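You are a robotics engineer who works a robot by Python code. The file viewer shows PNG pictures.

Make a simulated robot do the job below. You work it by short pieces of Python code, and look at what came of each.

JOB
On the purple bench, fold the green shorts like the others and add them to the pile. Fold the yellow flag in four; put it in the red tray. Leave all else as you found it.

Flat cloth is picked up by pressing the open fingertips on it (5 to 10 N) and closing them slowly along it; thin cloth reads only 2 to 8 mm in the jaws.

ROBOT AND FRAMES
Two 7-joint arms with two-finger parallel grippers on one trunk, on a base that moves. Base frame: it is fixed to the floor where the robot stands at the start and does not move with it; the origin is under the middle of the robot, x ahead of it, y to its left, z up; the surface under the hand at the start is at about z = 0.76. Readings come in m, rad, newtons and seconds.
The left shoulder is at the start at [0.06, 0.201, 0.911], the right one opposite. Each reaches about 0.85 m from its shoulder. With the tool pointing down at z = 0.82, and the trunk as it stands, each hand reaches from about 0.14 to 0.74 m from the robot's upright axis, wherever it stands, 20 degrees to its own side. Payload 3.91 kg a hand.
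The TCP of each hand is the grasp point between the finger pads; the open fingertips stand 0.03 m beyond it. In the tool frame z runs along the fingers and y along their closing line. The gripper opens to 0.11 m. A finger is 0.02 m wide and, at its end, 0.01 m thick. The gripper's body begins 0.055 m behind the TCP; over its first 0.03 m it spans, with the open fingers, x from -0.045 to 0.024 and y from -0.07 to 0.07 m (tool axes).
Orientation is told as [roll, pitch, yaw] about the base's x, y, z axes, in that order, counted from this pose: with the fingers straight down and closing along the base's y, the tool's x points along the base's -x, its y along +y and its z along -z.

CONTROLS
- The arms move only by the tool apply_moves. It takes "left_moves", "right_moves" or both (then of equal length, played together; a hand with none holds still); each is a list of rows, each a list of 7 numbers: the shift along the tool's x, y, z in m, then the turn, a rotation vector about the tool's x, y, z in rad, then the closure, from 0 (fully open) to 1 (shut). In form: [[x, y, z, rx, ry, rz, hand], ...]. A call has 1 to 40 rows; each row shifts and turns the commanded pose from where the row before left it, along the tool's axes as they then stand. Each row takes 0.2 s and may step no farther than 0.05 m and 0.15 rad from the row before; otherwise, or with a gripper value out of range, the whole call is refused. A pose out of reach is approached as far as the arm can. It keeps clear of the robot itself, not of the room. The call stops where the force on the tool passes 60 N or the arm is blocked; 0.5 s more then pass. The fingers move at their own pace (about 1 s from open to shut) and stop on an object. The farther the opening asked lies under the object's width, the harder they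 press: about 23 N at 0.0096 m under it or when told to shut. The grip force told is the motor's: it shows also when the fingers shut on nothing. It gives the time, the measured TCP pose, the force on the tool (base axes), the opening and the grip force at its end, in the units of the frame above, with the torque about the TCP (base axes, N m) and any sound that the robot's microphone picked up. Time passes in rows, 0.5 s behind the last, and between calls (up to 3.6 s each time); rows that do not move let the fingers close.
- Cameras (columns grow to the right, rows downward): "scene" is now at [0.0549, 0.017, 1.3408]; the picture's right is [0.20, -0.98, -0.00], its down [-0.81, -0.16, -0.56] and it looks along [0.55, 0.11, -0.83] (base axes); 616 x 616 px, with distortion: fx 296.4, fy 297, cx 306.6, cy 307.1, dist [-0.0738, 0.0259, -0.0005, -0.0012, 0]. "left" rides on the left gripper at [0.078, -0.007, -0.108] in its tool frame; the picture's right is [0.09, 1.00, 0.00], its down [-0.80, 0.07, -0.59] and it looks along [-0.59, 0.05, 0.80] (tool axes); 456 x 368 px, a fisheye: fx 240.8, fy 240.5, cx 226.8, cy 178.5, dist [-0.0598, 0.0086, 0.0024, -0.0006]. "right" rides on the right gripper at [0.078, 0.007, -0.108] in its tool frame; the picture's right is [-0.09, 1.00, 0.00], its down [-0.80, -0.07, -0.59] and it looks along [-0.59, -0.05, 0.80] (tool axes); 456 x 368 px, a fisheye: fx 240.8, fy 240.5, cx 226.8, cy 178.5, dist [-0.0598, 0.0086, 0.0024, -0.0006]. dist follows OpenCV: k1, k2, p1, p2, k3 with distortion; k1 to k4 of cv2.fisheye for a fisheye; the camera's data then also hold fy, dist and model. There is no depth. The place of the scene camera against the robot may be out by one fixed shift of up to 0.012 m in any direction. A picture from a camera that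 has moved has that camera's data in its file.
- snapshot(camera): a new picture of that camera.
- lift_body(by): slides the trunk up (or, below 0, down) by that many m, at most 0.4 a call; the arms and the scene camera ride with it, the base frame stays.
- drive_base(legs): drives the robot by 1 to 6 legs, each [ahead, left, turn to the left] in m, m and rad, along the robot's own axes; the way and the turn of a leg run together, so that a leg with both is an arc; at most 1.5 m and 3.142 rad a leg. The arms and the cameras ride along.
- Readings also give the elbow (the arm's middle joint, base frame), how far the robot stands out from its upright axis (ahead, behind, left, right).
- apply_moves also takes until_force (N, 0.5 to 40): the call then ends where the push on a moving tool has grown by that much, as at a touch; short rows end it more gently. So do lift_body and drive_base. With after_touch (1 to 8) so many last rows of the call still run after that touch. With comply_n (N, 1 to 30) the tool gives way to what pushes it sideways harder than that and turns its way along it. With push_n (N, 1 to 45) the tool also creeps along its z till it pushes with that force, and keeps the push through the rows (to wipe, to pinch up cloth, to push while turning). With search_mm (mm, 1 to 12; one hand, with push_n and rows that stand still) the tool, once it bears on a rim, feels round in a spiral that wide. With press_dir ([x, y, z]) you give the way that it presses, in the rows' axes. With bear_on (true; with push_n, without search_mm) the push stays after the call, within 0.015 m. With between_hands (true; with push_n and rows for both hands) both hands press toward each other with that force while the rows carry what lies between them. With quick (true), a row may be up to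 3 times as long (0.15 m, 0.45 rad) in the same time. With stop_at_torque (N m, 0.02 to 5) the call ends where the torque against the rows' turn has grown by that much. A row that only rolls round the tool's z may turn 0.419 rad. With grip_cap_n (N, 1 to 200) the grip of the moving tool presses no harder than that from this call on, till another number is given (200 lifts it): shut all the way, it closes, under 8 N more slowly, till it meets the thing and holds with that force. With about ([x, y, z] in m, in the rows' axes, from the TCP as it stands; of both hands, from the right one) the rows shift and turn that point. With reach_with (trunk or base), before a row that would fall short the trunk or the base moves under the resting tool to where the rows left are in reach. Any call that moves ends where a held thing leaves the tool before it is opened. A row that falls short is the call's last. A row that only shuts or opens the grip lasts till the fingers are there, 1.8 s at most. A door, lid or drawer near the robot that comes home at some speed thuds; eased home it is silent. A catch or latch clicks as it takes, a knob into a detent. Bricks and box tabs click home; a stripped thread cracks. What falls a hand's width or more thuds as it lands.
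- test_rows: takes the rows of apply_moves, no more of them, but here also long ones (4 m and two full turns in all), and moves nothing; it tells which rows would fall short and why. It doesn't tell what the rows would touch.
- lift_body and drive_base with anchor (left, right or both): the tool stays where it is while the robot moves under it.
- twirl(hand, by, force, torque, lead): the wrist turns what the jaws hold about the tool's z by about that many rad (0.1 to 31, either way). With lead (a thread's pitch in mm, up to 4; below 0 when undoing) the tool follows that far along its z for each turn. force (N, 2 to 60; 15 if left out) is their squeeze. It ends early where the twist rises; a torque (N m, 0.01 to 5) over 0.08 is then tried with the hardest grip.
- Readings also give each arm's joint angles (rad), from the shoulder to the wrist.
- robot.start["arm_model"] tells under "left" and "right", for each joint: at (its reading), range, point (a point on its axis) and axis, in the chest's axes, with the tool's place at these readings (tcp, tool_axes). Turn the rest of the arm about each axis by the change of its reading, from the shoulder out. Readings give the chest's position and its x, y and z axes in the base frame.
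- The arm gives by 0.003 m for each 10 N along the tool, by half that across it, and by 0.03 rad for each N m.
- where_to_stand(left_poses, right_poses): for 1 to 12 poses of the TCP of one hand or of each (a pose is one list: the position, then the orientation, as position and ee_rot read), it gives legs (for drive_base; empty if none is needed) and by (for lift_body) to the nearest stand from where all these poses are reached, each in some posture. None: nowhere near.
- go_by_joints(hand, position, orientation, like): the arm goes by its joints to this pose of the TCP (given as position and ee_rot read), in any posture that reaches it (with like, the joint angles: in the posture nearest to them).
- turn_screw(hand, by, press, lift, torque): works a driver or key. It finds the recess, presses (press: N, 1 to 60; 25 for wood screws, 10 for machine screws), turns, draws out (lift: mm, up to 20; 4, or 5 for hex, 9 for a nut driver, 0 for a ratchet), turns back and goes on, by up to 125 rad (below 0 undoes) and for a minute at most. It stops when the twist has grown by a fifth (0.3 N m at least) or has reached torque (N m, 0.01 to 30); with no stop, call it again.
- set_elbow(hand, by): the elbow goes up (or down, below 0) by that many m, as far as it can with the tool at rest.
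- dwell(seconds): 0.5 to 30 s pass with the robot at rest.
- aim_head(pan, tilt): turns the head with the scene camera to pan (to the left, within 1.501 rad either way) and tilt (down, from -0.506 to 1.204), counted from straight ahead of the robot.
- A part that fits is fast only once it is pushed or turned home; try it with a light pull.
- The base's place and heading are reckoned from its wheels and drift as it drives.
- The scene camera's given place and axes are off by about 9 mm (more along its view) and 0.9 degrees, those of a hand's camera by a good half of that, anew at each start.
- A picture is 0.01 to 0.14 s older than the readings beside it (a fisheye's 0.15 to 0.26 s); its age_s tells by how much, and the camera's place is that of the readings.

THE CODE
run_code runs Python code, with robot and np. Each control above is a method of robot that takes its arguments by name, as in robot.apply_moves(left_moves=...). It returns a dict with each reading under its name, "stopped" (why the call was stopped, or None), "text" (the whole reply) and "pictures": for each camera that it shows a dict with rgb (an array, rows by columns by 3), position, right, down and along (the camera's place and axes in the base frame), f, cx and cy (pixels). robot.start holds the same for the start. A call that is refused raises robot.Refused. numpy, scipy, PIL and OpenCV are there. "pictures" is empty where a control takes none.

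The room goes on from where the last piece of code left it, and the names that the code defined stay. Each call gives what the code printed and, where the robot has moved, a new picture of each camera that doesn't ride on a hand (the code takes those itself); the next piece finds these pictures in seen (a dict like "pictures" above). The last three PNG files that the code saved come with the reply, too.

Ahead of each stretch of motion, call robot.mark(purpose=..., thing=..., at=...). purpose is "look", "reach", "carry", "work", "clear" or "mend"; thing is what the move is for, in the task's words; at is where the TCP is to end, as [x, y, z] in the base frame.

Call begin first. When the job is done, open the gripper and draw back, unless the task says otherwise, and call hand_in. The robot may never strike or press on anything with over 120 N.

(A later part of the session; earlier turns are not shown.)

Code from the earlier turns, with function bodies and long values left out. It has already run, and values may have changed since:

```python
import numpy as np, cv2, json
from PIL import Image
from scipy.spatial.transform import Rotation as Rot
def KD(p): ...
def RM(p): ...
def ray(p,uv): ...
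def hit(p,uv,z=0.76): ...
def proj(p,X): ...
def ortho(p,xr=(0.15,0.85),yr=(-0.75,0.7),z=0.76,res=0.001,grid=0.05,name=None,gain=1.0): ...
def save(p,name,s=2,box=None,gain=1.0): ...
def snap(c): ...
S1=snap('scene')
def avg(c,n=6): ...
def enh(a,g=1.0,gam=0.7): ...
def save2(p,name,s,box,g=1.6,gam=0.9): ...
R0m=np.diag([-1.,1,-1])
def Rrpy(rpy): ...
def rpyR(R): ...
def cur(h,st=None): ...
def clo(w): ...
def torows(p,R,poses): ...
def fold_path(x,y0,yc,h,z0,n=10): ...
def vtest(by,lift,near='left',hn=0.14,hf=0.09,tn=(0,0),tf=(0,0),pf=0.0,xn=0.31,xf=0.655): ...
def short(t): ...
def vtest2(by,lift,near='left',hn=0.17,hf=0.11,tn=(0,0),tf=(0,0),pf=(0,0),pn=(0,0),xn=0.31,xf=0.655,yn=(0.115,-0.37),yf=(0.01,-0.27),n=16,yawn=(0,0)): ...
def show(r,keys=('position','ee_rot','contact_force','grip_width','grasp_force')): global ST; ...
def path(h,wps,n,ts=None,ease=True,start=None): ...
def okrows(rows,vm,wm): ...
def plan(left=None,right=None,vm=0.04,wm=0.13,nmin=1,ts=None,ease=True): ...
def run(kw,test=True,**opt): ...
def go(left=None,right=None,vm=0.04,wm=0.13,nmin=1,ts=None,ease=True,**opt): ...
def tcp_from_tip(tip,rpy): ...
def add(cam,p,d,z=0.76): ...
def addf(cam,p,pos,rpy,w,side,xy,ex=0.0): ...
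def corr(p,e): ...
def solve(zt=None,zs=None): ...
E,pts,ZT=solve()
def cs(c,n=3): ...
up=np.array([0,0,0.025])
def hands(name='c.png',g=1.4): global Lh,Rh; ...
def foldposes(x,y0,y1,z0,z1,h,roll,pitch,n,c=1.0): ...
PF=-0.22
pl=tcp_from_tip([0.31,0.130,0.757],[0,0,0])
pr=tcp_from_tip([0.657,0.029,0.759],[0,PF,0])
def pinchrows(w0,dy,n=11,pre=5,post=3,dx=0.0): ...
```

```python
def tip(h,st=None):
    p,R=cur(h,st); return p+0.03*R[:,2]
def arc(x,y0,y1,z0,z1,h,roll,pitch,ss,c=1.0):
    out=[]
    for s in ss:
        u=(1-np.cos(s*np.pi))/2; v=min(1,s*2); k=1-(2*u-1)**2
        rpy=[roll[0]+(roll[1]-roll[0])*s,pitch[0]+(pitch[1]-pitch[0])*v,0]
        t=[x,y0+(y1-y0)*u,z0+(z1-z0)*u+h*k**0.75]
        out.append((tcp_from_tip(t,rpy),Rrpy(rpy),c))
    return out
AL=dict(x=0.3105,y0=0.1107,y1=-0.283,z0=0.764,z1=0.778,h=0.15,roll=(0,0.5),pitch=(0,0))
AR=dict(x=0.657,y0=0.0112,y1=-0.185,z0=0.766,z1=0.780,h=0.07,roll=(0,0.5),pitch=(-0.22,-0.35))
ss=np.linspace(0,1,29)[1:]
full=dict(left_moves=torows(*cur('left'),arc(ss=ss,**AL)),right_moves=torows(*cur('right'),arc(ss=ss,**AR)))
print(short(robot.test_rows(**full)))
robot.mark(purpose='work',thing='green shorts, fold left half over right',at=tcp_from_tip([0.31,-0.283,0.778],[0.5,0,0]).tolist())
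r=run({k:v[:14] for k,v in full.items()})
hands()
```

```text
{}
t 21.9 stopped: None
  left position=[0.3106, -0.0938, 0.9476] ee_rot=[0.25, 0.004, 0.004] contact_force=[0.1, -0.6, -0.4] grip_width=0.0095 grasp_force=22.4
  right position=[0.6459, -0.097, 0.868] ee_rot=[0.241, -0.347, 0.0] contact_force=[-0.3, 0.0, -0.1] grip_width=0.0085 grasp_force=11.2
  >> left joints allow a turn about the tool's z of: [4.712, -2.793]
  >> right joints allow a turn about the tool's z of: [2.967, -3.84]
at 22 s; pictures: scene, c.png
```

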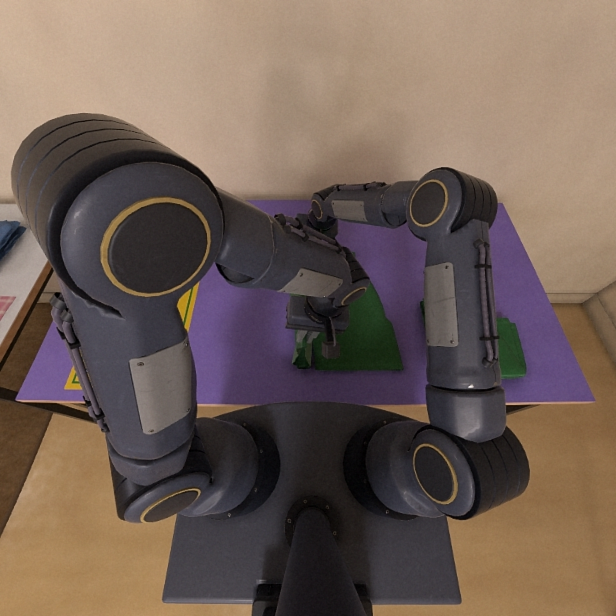

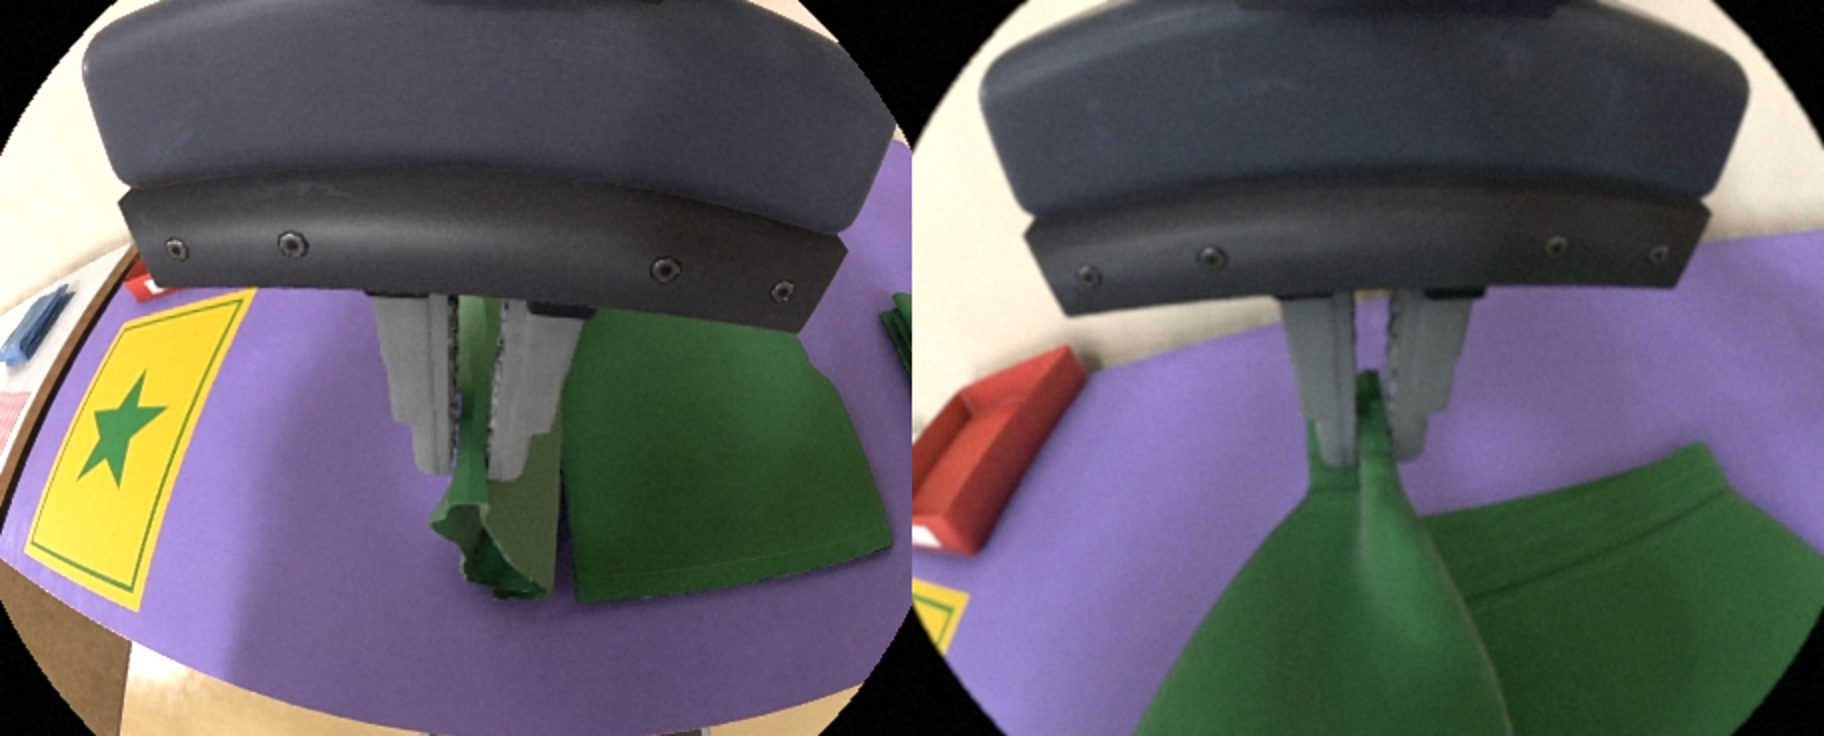

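```python
def zoom(p,name,box,s,g=2.0,flip=True):
    a=enh(p['rgb'],g,0.85)
    if flip: a=a[::-1,::-1]
    im=Image.fromarray(a).crop(box); im.resize((int(im.width*s),int(im.height*s)),Image.BICUBIC).save(name)
zoom(Lh,'a.png',(180,200,320,320),7)
S=cs('scene'); zoom(S,'b.png',(270,290,370,390),9,flip=False)
ortho(Lh,name='c.png',xr=(0.2,0.6),yr=(-0.45,0.1),z=0.765,res=0.0005,grid=0.02,gain=1.6)
```

```text
at 22 s; pictures: a.png, b.png, c.png
```

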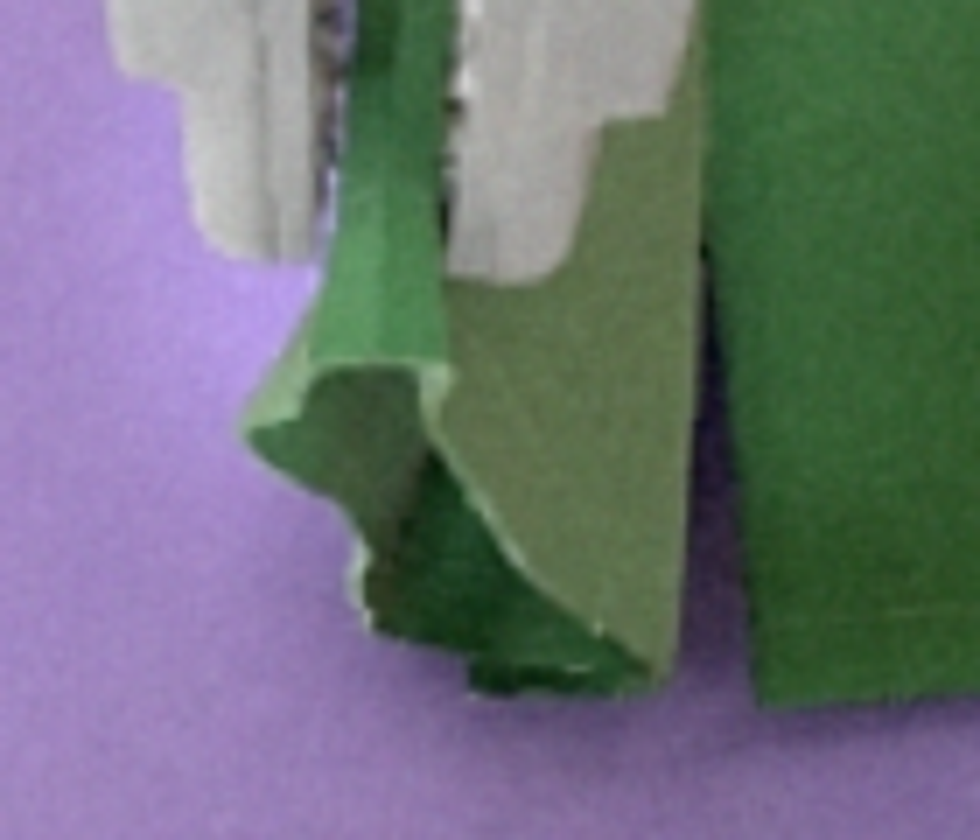

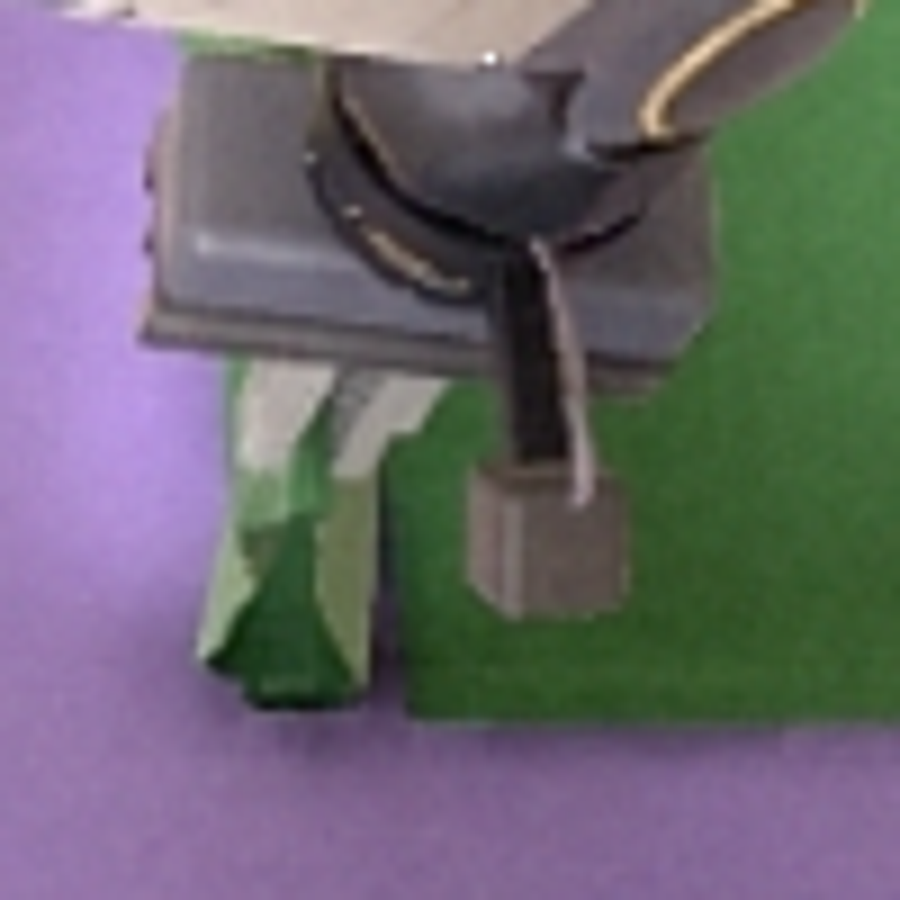

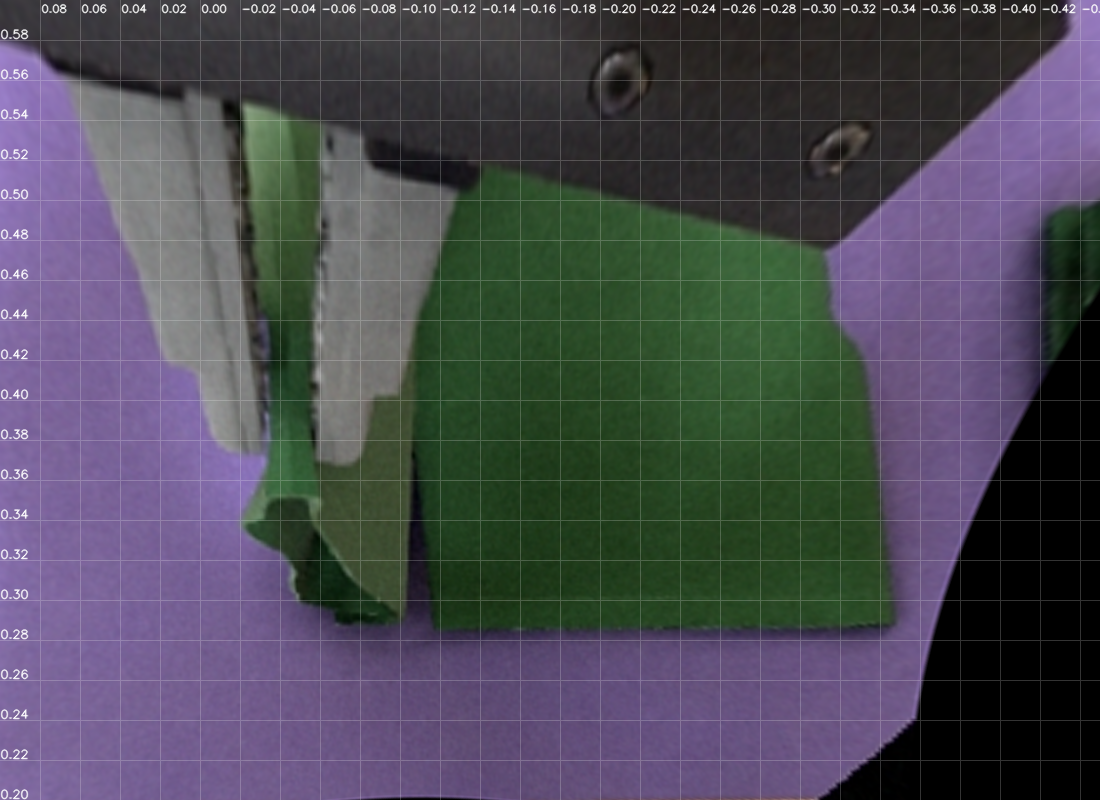

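```python
AL['y1']=-0.292; AR['y1']=-0.187
s2=np.linspace(0.5,1,17)[1:]
r=run(dict(left_moves=torows(*cur('left'),arc(ss=s2,**AL)),right_moves=torows(*cur('right'),arc(ss=s2,**AR))))
hands()
S=cs('scene'); ortho(S,name='a.png',xr=(0.2,0.8),yr=(-0.5,0.1),z=0.77,res=0.0006,grid=0.05,gain=1.8)
```

```text
t 26.4 stopped: None
  left position=[0.3108, -0.3069, 0.804] ee_rot=[0.503, -0.004, -0.005] contact_force=[0.8, 0.3, 0.1] grip_width=0.0095 grasp_force=21.8
  right position=[0.6491, -0.2016, 0.8051] ee_rot=[0.501, -0.349, -0.002] contact_force=[-1.2, -0.4, -0.3] grip_width=0.0088 grasp_force=11.7
  >> left joints allow a turn about the tool's z of: [4.538, -0.698]
  >> right joints allow a turn about the tool's z of: [1.745, -3.142]
at 26 s; pictures: scene, c.png, a.png
```

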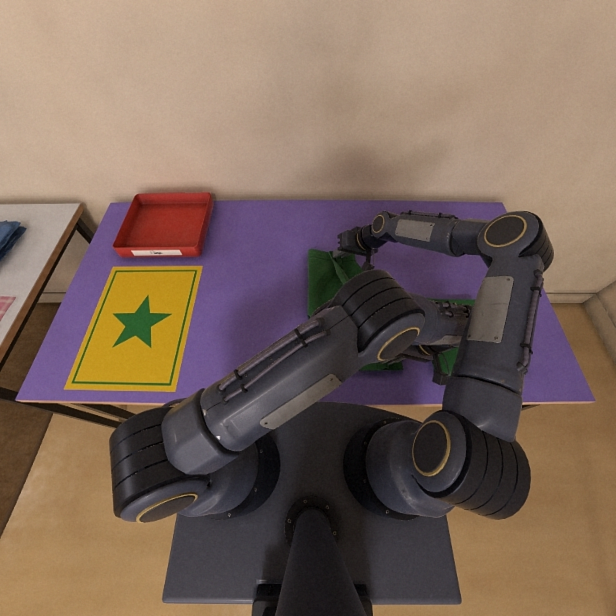

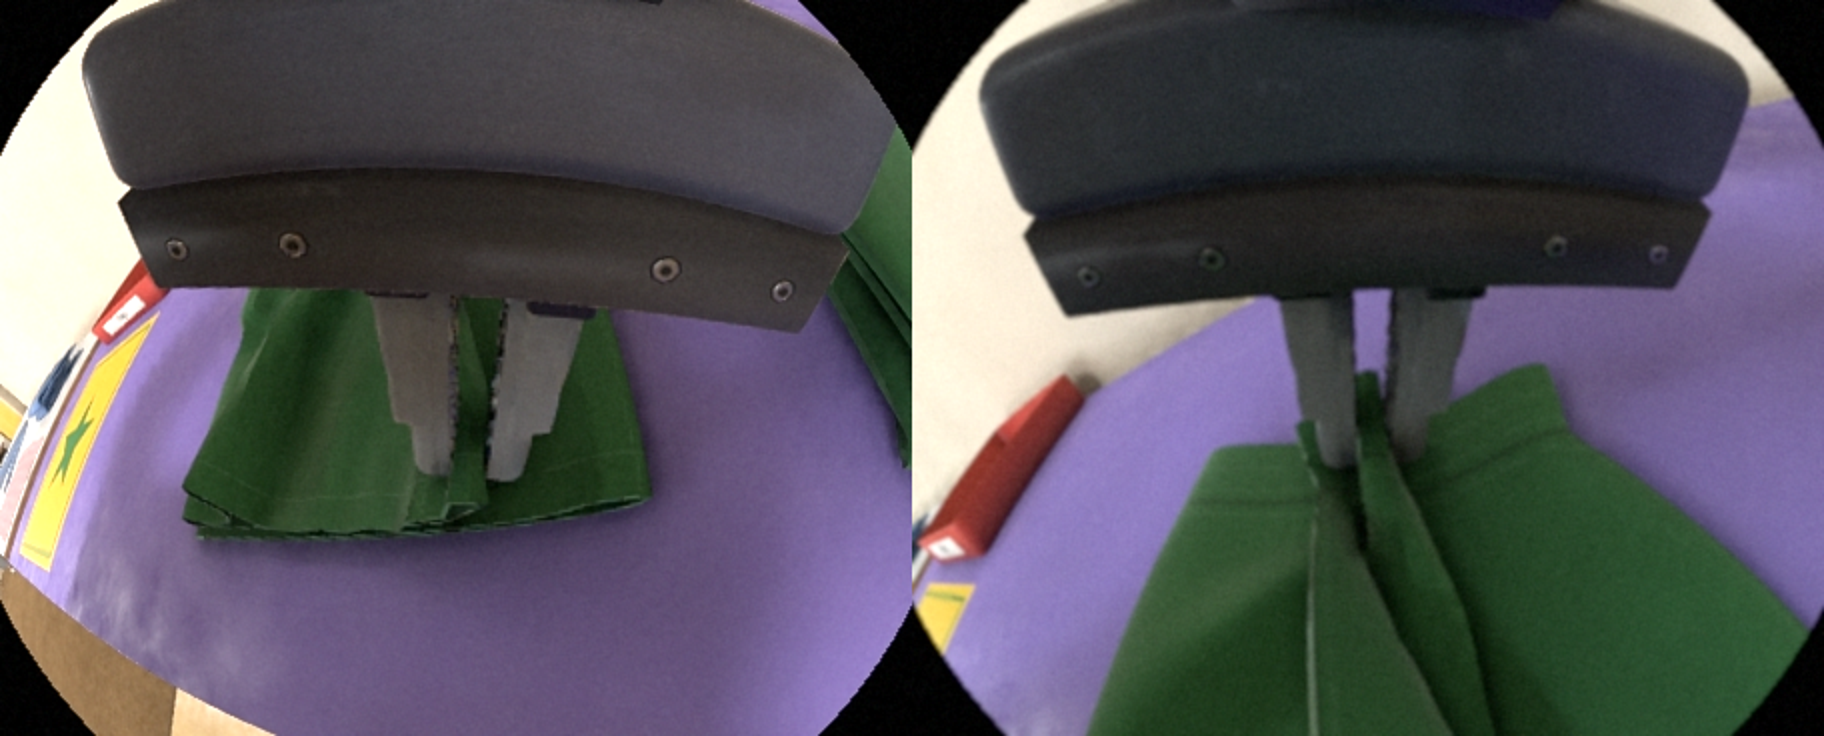

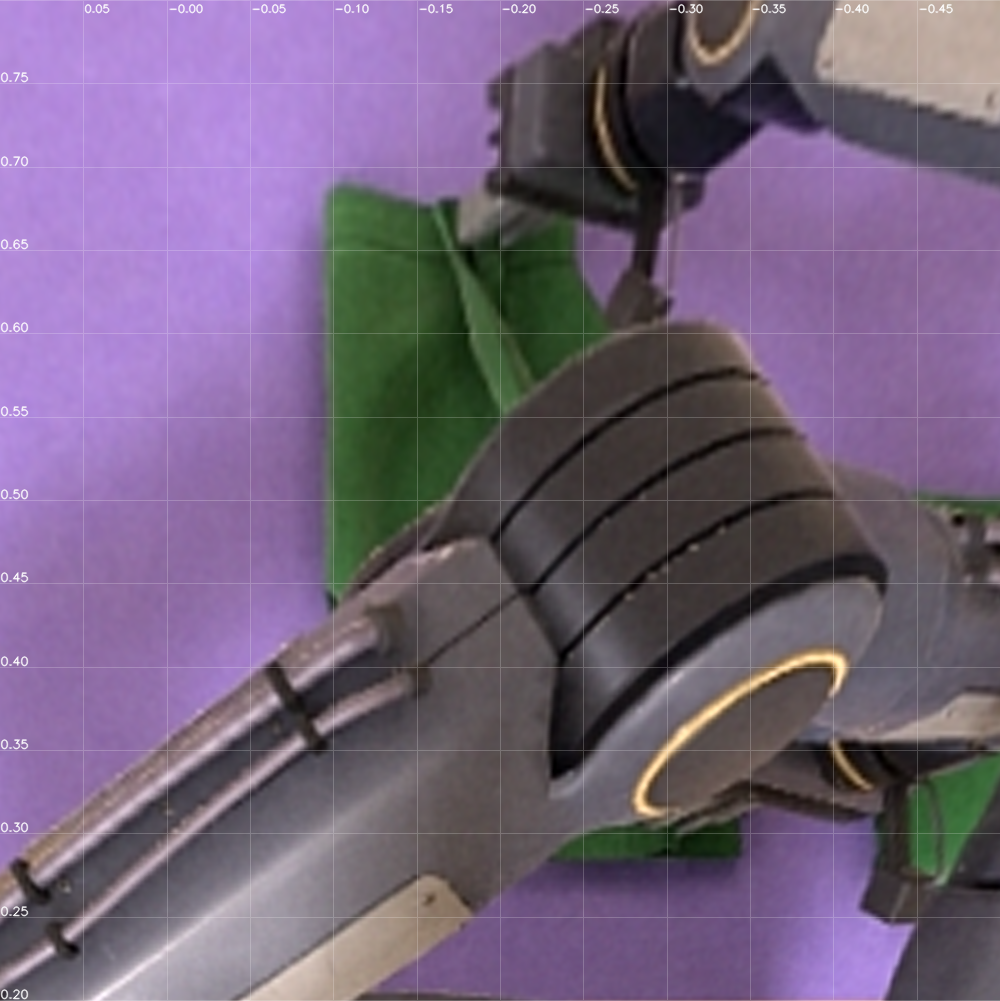

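```python
zoom(Lh,'a.png',(80,130,340,290),6,g=2.4)
ortho(Lh,name='b.png',xr=(0.22,0.5),yr=(-0.45,0.0),z=0.77,res=0.0004,grid=0.02,gain=2.2)
ortho(Rh,name='c.png',xr=(0.5,0.75),yr=(-0.35,0.0),z=0.775,res=0.0004,grid=0.02,gain=2.2)
```

```text
at 26 s; pictures: a.png, b.png, c.png
```

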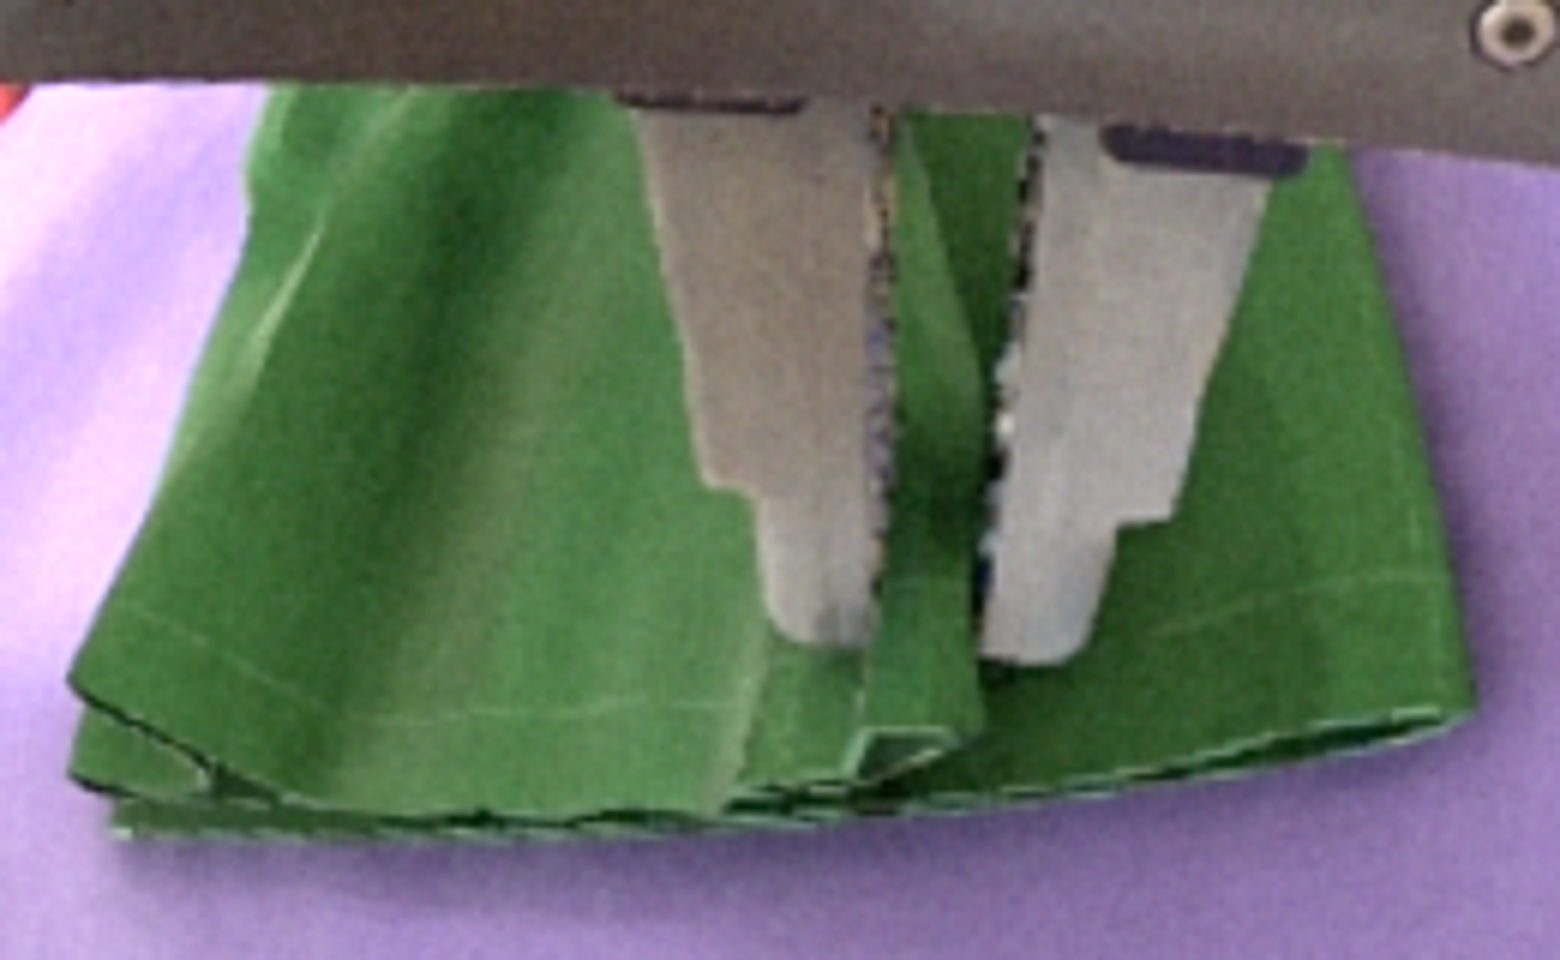

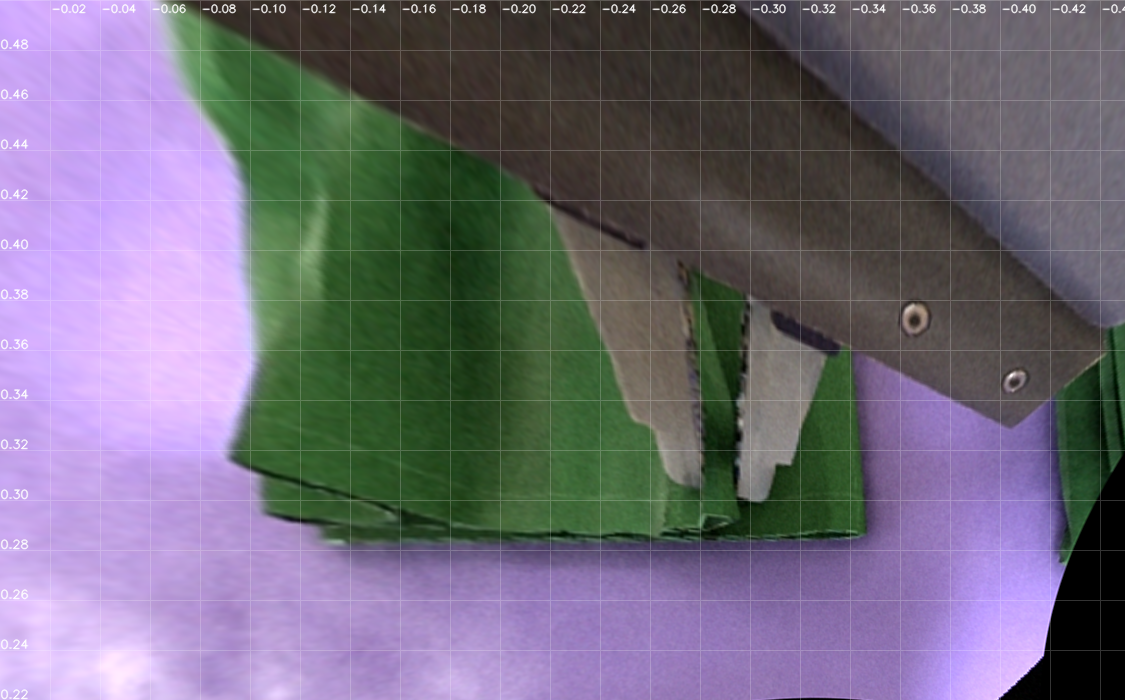

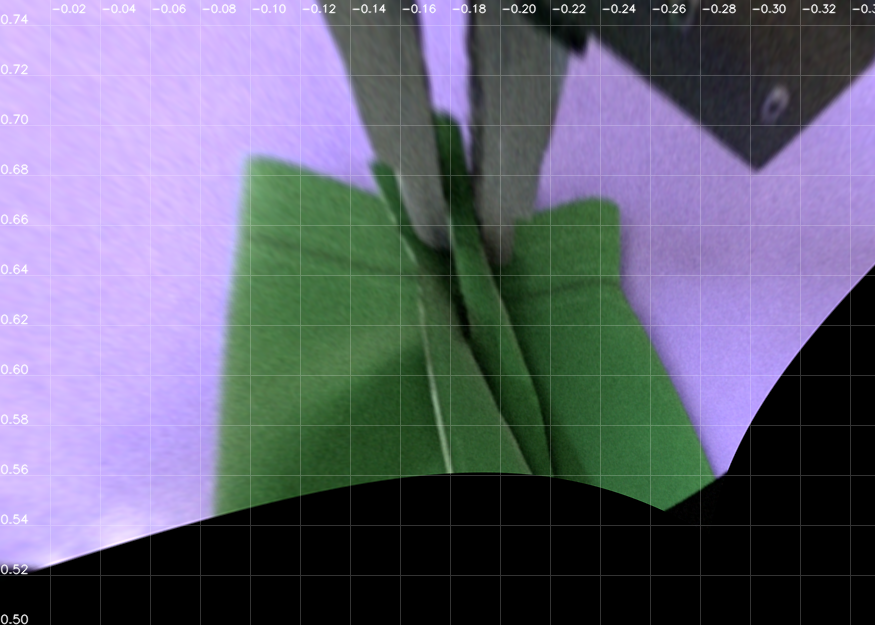

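```python
def from_finger(F,rpy,w,side=1): return np.array(F,float)-Rrpy(rpy)@np.array([0,side*w/2,0.03])
def W(F,rpy,w,side=1): return (from_finger(F,rpy,w,side),rpy,w)
robot.mark(purpose='work',thing='green shorts, let go and stroke the edge flat',at=from_finger([0.311,-0.365,0.772],[0.05,0,0],0.035).tolist())
r=go(left=[W([0.311,-0.290,0.779],[0.4,0,0],0.022),W([0.311,-0.297,0.773],[0.05,0,0],0.035)],
     right=[W([0.659,-0.186,0.781],[0.4,-0.35,0],0.022),W([0.659,-0.194,0.778],[0.05,-0.35,0],0.035)],nmin=6,ts=[0.4,1])
hands(g=1.8)
```

```text
t 28.3 stopped: None
  left position=[0.3112, -0.3159, 0.8017] ee_rot=[0.047, 0.002, 0.002] contact_force=[-0.4, -0.3, 0.2] grip_width=0.0355 grasp_force=0.0
  right position=[0.6495, -0.2131, 0.8055] ee_rot=[0.051, -0.351, 0.004] contact_force=[0.0, 0.0, 0.5] grip_width=0.0352 grasp_force=0.3
  >> left joints allow a turn about the tool's z of: [4.712, -0.175]
  >> right joints allow a turn about the tool's z of: [0.349, -3.84]
at 28 s; pictures: scene, c.png
```

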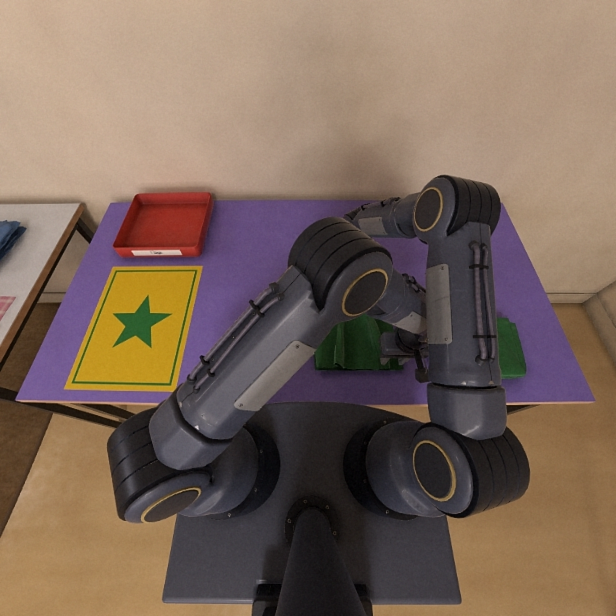

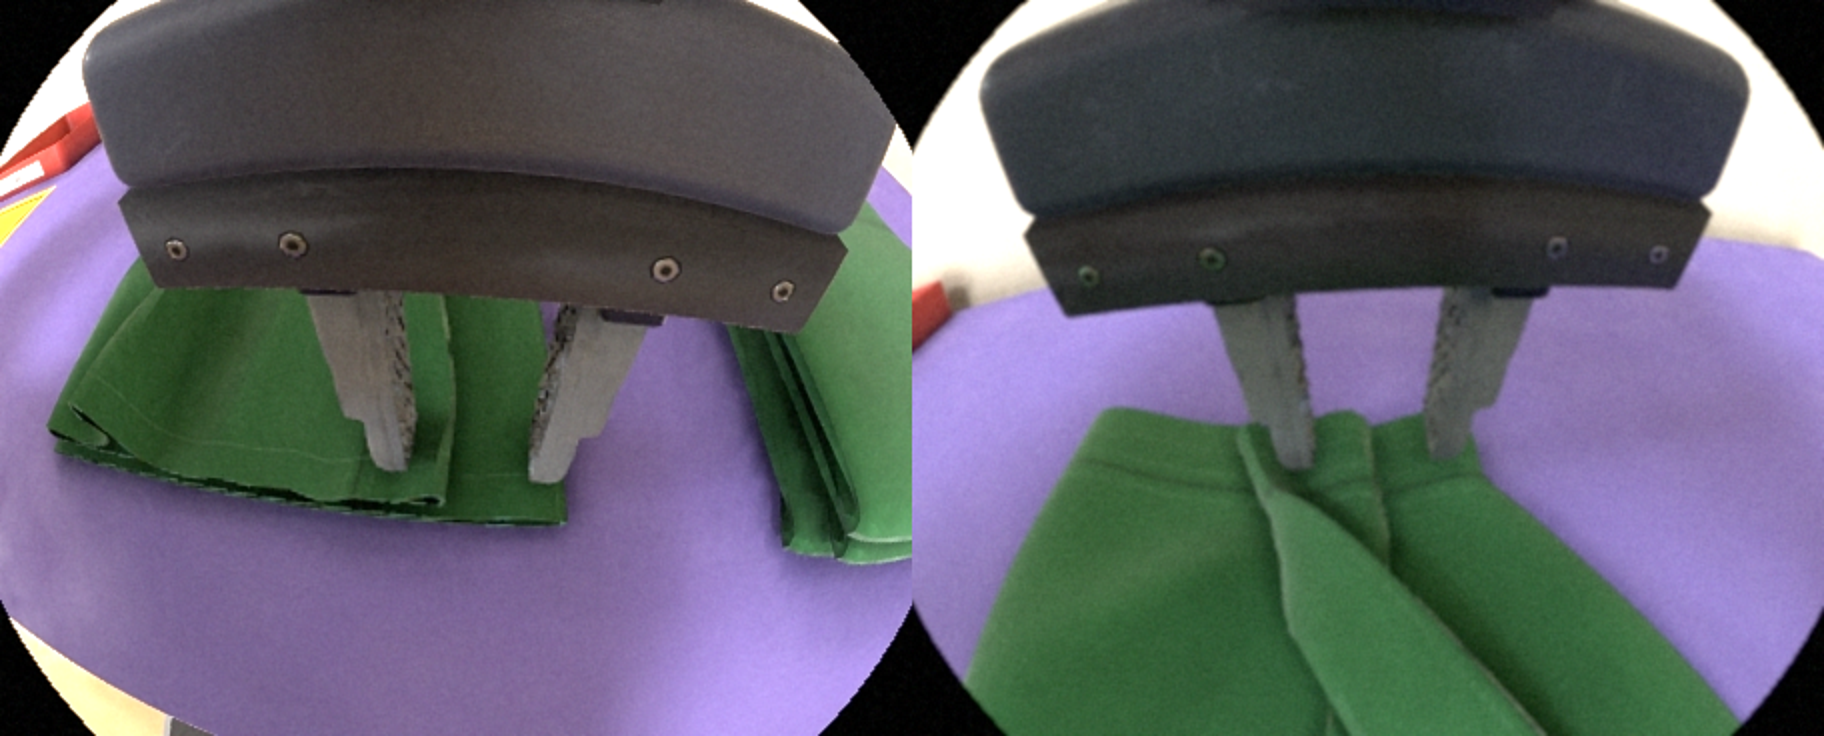

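```python
r=go(left=[W([0.311,-0.299,0.7685],[0.0,0,0],0.035),W([0.311,-0.33,0.768],[0.0,0,0],0.035)],
     right=[W([0.659,-0.198,0.776],[0.03,-0.35,0],0.035),W([0.659,-0.225,0.775],[0.03,-0.35,0],0.035)],nmin=7,ts=[0.3,1])
hands(g=1.8)
```

```text
t 30.1 stopped: None
  left position=[0.3108, -0.3474, 0.7976] ee_rot=[0.004, 0.003, 0.002] contact_force=[-0.4, -0.6, 0.5] grip_width=0.0345 grasp_force=0.0
  right position=[0.6482, -0.2431, 0.8026] ee_rot=[0.035, -0.351, 0.0] contact_force=[-0.5, 0.6, 0.9] grip_width=0.0355 grasp_force=0.9
  >> left joints allow a turn about the tool's z of: [4.712, -0.175]
  >> right joints allow a turn about the tool's z of: [0.349, -3.84]
at 31 s; pictures: scene, c.png
```

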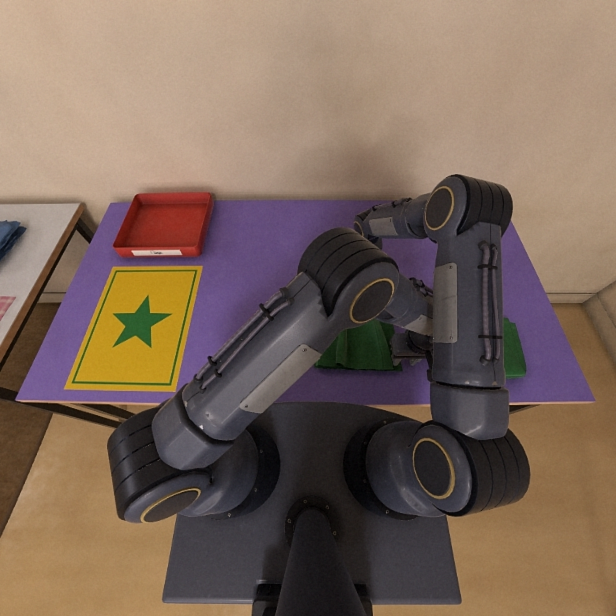

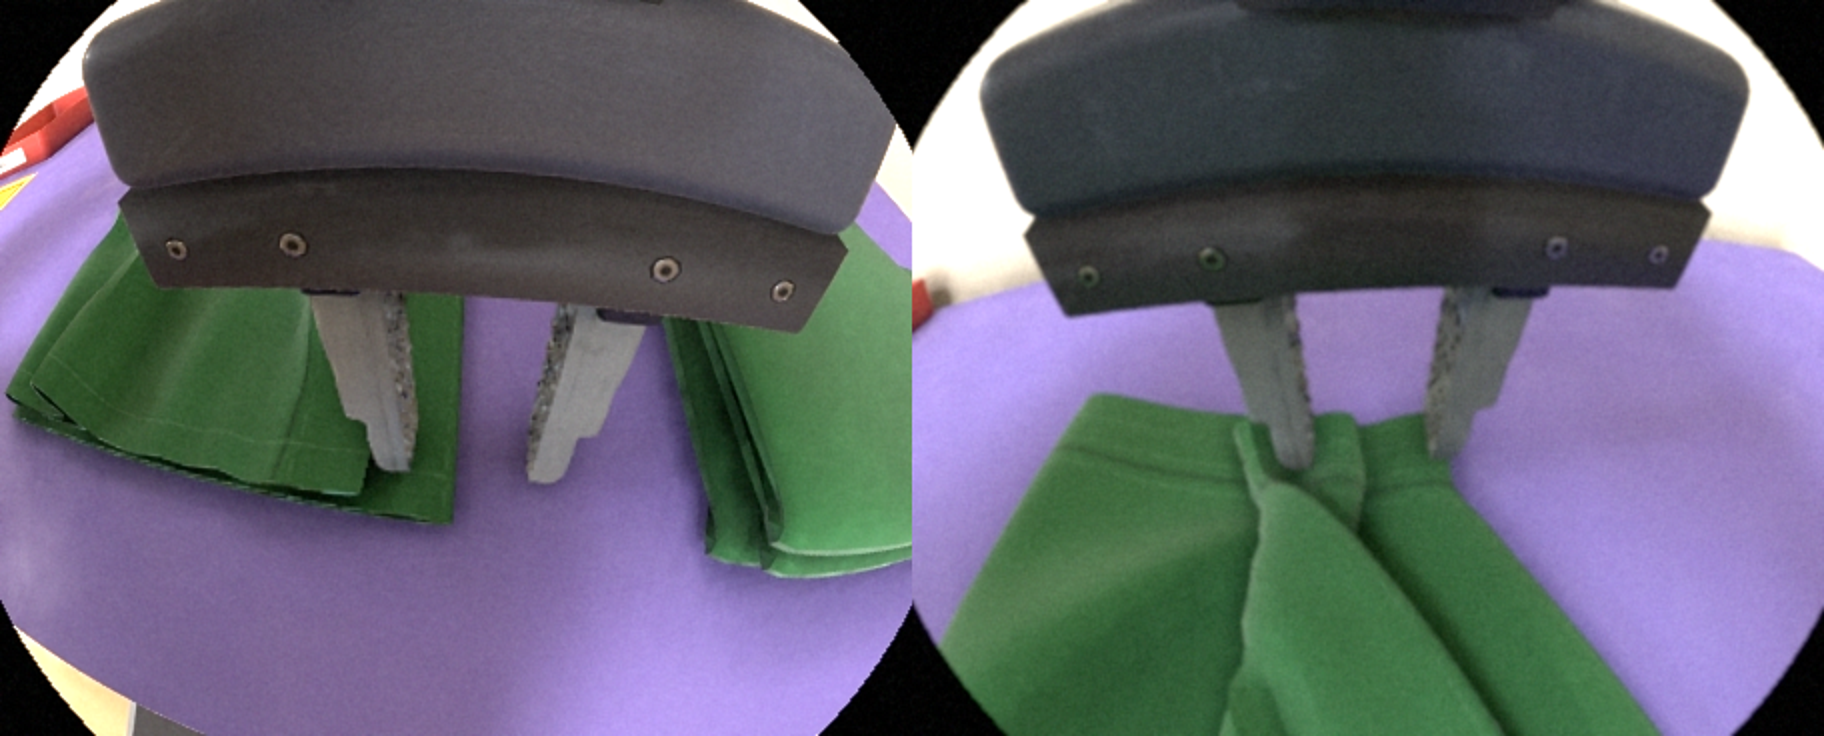

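```python
robot.mark(purpose='clear',thing='green shorts',at=[0.36,0.02,0.90])
pl,_=cur('left'); pr,_=cur('right')
r=go(left=[(pl+[0,0.012,0.04],[0,0,0],0.035),([0.32,-0.2,0.88],[0,0,0],0.04),([0.36,0.02,0.90],[0,0,0],0.05)],
     right=[(pr+[0,-0.008,0.04],[0.03,-0.35,0],0.035),([0.63,-0.29,0.885],[0,-0.3,0],0.04),([0.58,-0.36,0.90],[0,-0.2,0],0.05)],ts=[0.25,0.6,1])
hands(g=1.6)
S=cs('scene'); ortho(S,name='a.png',xr=(0.2,0.8),yr=(-0.5,0.1),z=0.77,res=0.0006,grid=0.05,gain=1.8)
```

```text
t 35.1 stopped: None
  left position=[0.3596, 0.0212, 0.9005] ee_rot=[-0.002, -0.003, 0.0] contact_force=[-0.4, -0.3, 0.6] grip_width=0.0495 grasp_force=0.1
  right position=[0.5804, -0.3588, 0.9002] ee_rot=[-0.003, -0.202, 0.0] contact_force=[-0.2, -0.2, -0.1] grip_width=0.0483 grasp_force=0.0
  >> left joints allow a turn about the tool's z of: [4.363, -3.84]
  >> right joints allow a turn about the tool's z of: [3.84, -3.665]
at 35 s; pictures: scene, c.png, a.png
```

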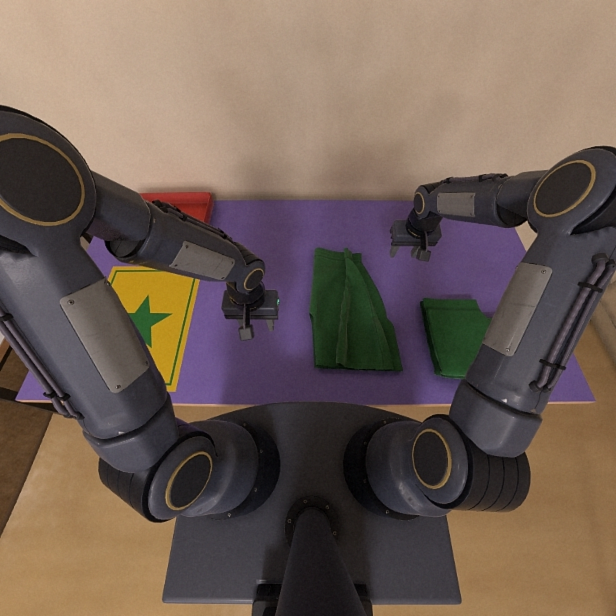

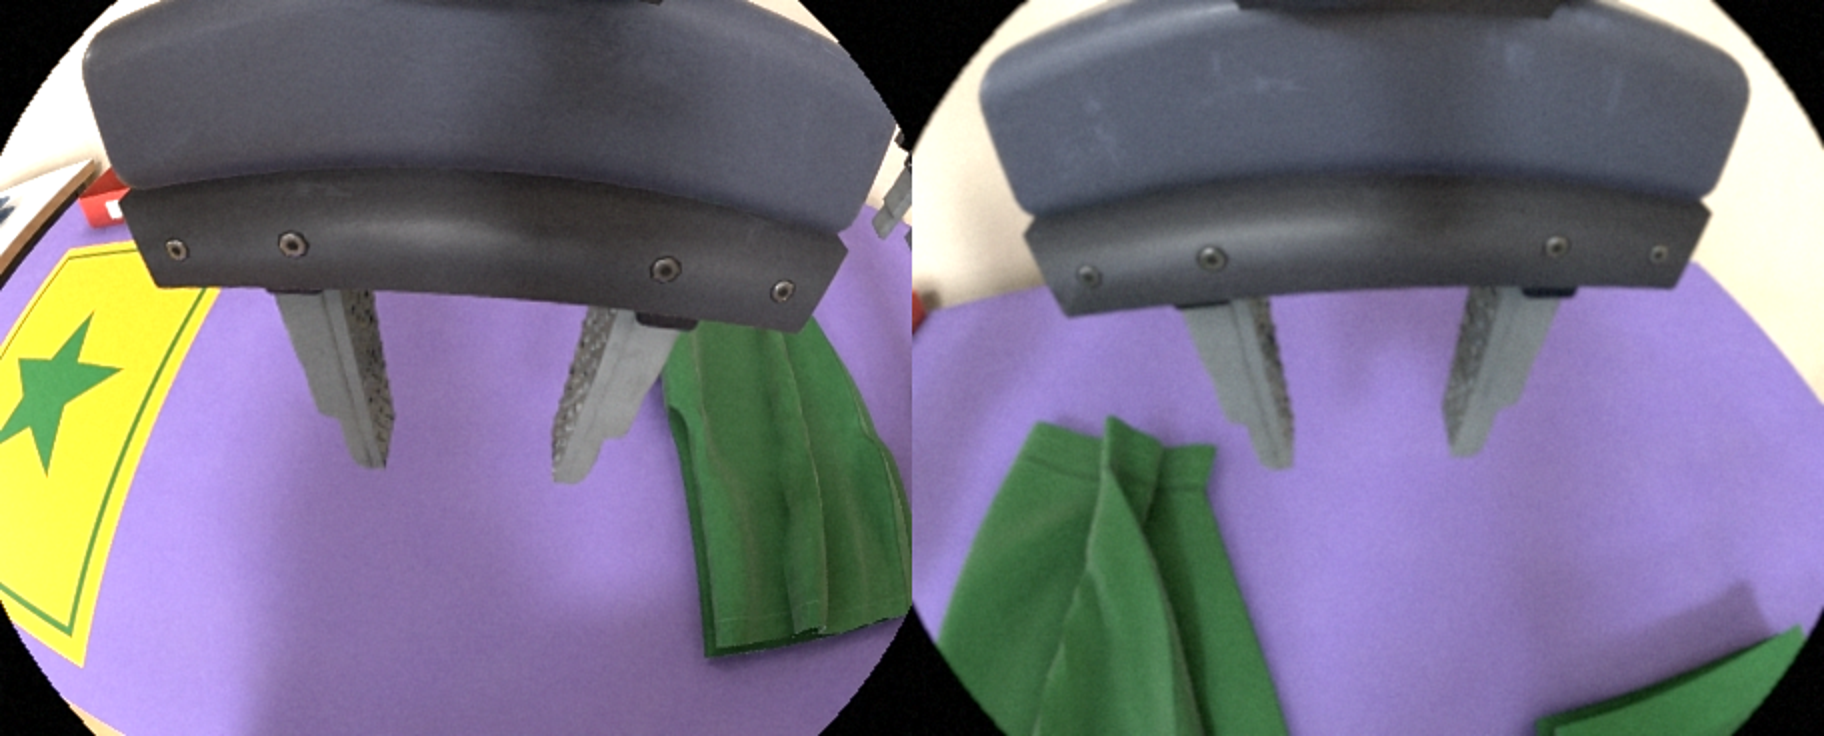

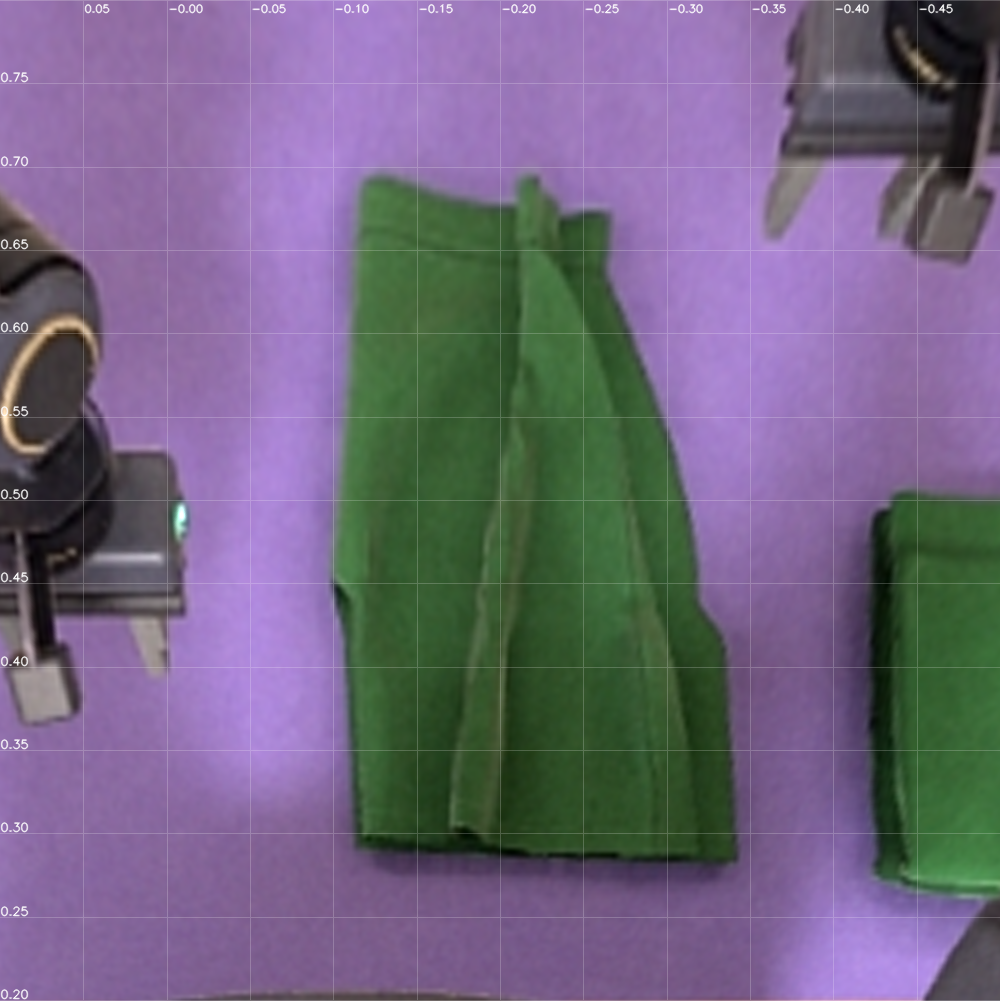

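```python
def RR(yaw=0,tx=0,ty=0): return Rot.from_euler('y',ty).as_matrix()@Rot.from_euler('x',tx).as_matrix()@Rot.from_euler('z',yaw).as_matrix()@R0m
def T(tp,R,w): return (np.array(tp,float)-0.03*R[:,2],R,w)
print('chair leg',hit(corr(S1,E['scene']),[562,403],0.0), 'wall foot',hit(corr(S1,E['scene']),[[490,258],[610,330]],0.0))
h2=np.pi/2
for tl,tr in ((0,0),(-0.1,0.1),(-0.15,0.1),(-0.2,0.15),(-0.3,0.15)):
    kw=plan(left=[T([0.455,-0.135,0.815],RR(-h2,tl),0.09),T([0.455,-0.135,0.765],RR(-h2,tl),0.09)],right=[T([0.455,-0.258,0.815],RR(h2,tr),0.09),T([0.455,-0.258,0.765],RR(h2,tr),0.09)],ts=[0.8,1])
    print(tl,tr,len(kw['left_moves']),short(robot.test_rows(**kw)))
```

```text
chair leg [[-0.474584   -1.22004501  0.        ]] wall foot [[ 0.23372216 -1.85827061  0.        ]
 [-0.50661735 -1.84856088  0.        ]]
0 0 20 {}
-0.1 0.1 20 {}
-0.15 0.1 20 {}
-0.2 0.15 20 {}
-0.3 0.15 20 {}
at 35 s; pictures: scene
```

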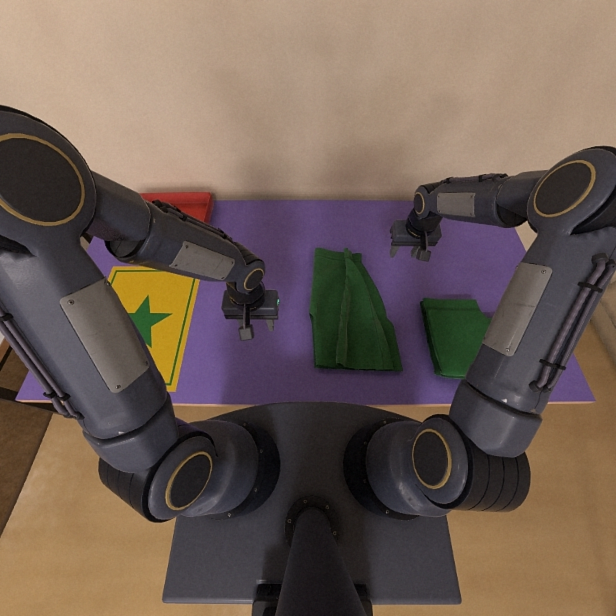

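```python
RL=RR(-h2,-0.1); RRt=RR(h2,0.1)
robot.mark(purpose='mend',thing='green shorts, pleat in the top layer',at=[0.455,-0.26,0.83])
r=go(left=[T([0.455,-0.135,0.805],RL,0.09)],right=[T([0.455,-0.258,0.805],RRt,0.09)])
hands(g=1.6)
ortho(Rh,name='a.png',xr=(0.25,0.72),yr=(-0.42,-0.05),z=0.77,res=0.0005,grid=0.02,gain=1.8)
ortho(Lh,name='b.png',xr=(0.25,0.72),yr=(-0.35,0.0),z=0.77,res=0.0005,grid=0.02,gain=1.8)
```

```text
t 38.8 stopped: None
  left position=[0.4557, -0.133, 0.8348] ee_rot=[-0.002, -0.096, -1.571] contact_force=[-0.5, -0.3, 0.2] grip_width=0.0885 grasp_force=0.0
  right position=[0.4552, -0.2616, 0.8346] ee_rot=[0.003, -0.101, 1.567] contact_force=[0.0, -0.1, 0.1] grip_width=0.0902 grasp_force=0.1
  >> left joints allow a turn about the tool's z of: [2.618, -4.887]
  >> right joints allow a turn about the tool's z of: [5.411, -2.443]
at 39 s; pictures: scene, c.png, a.png, b.png
```

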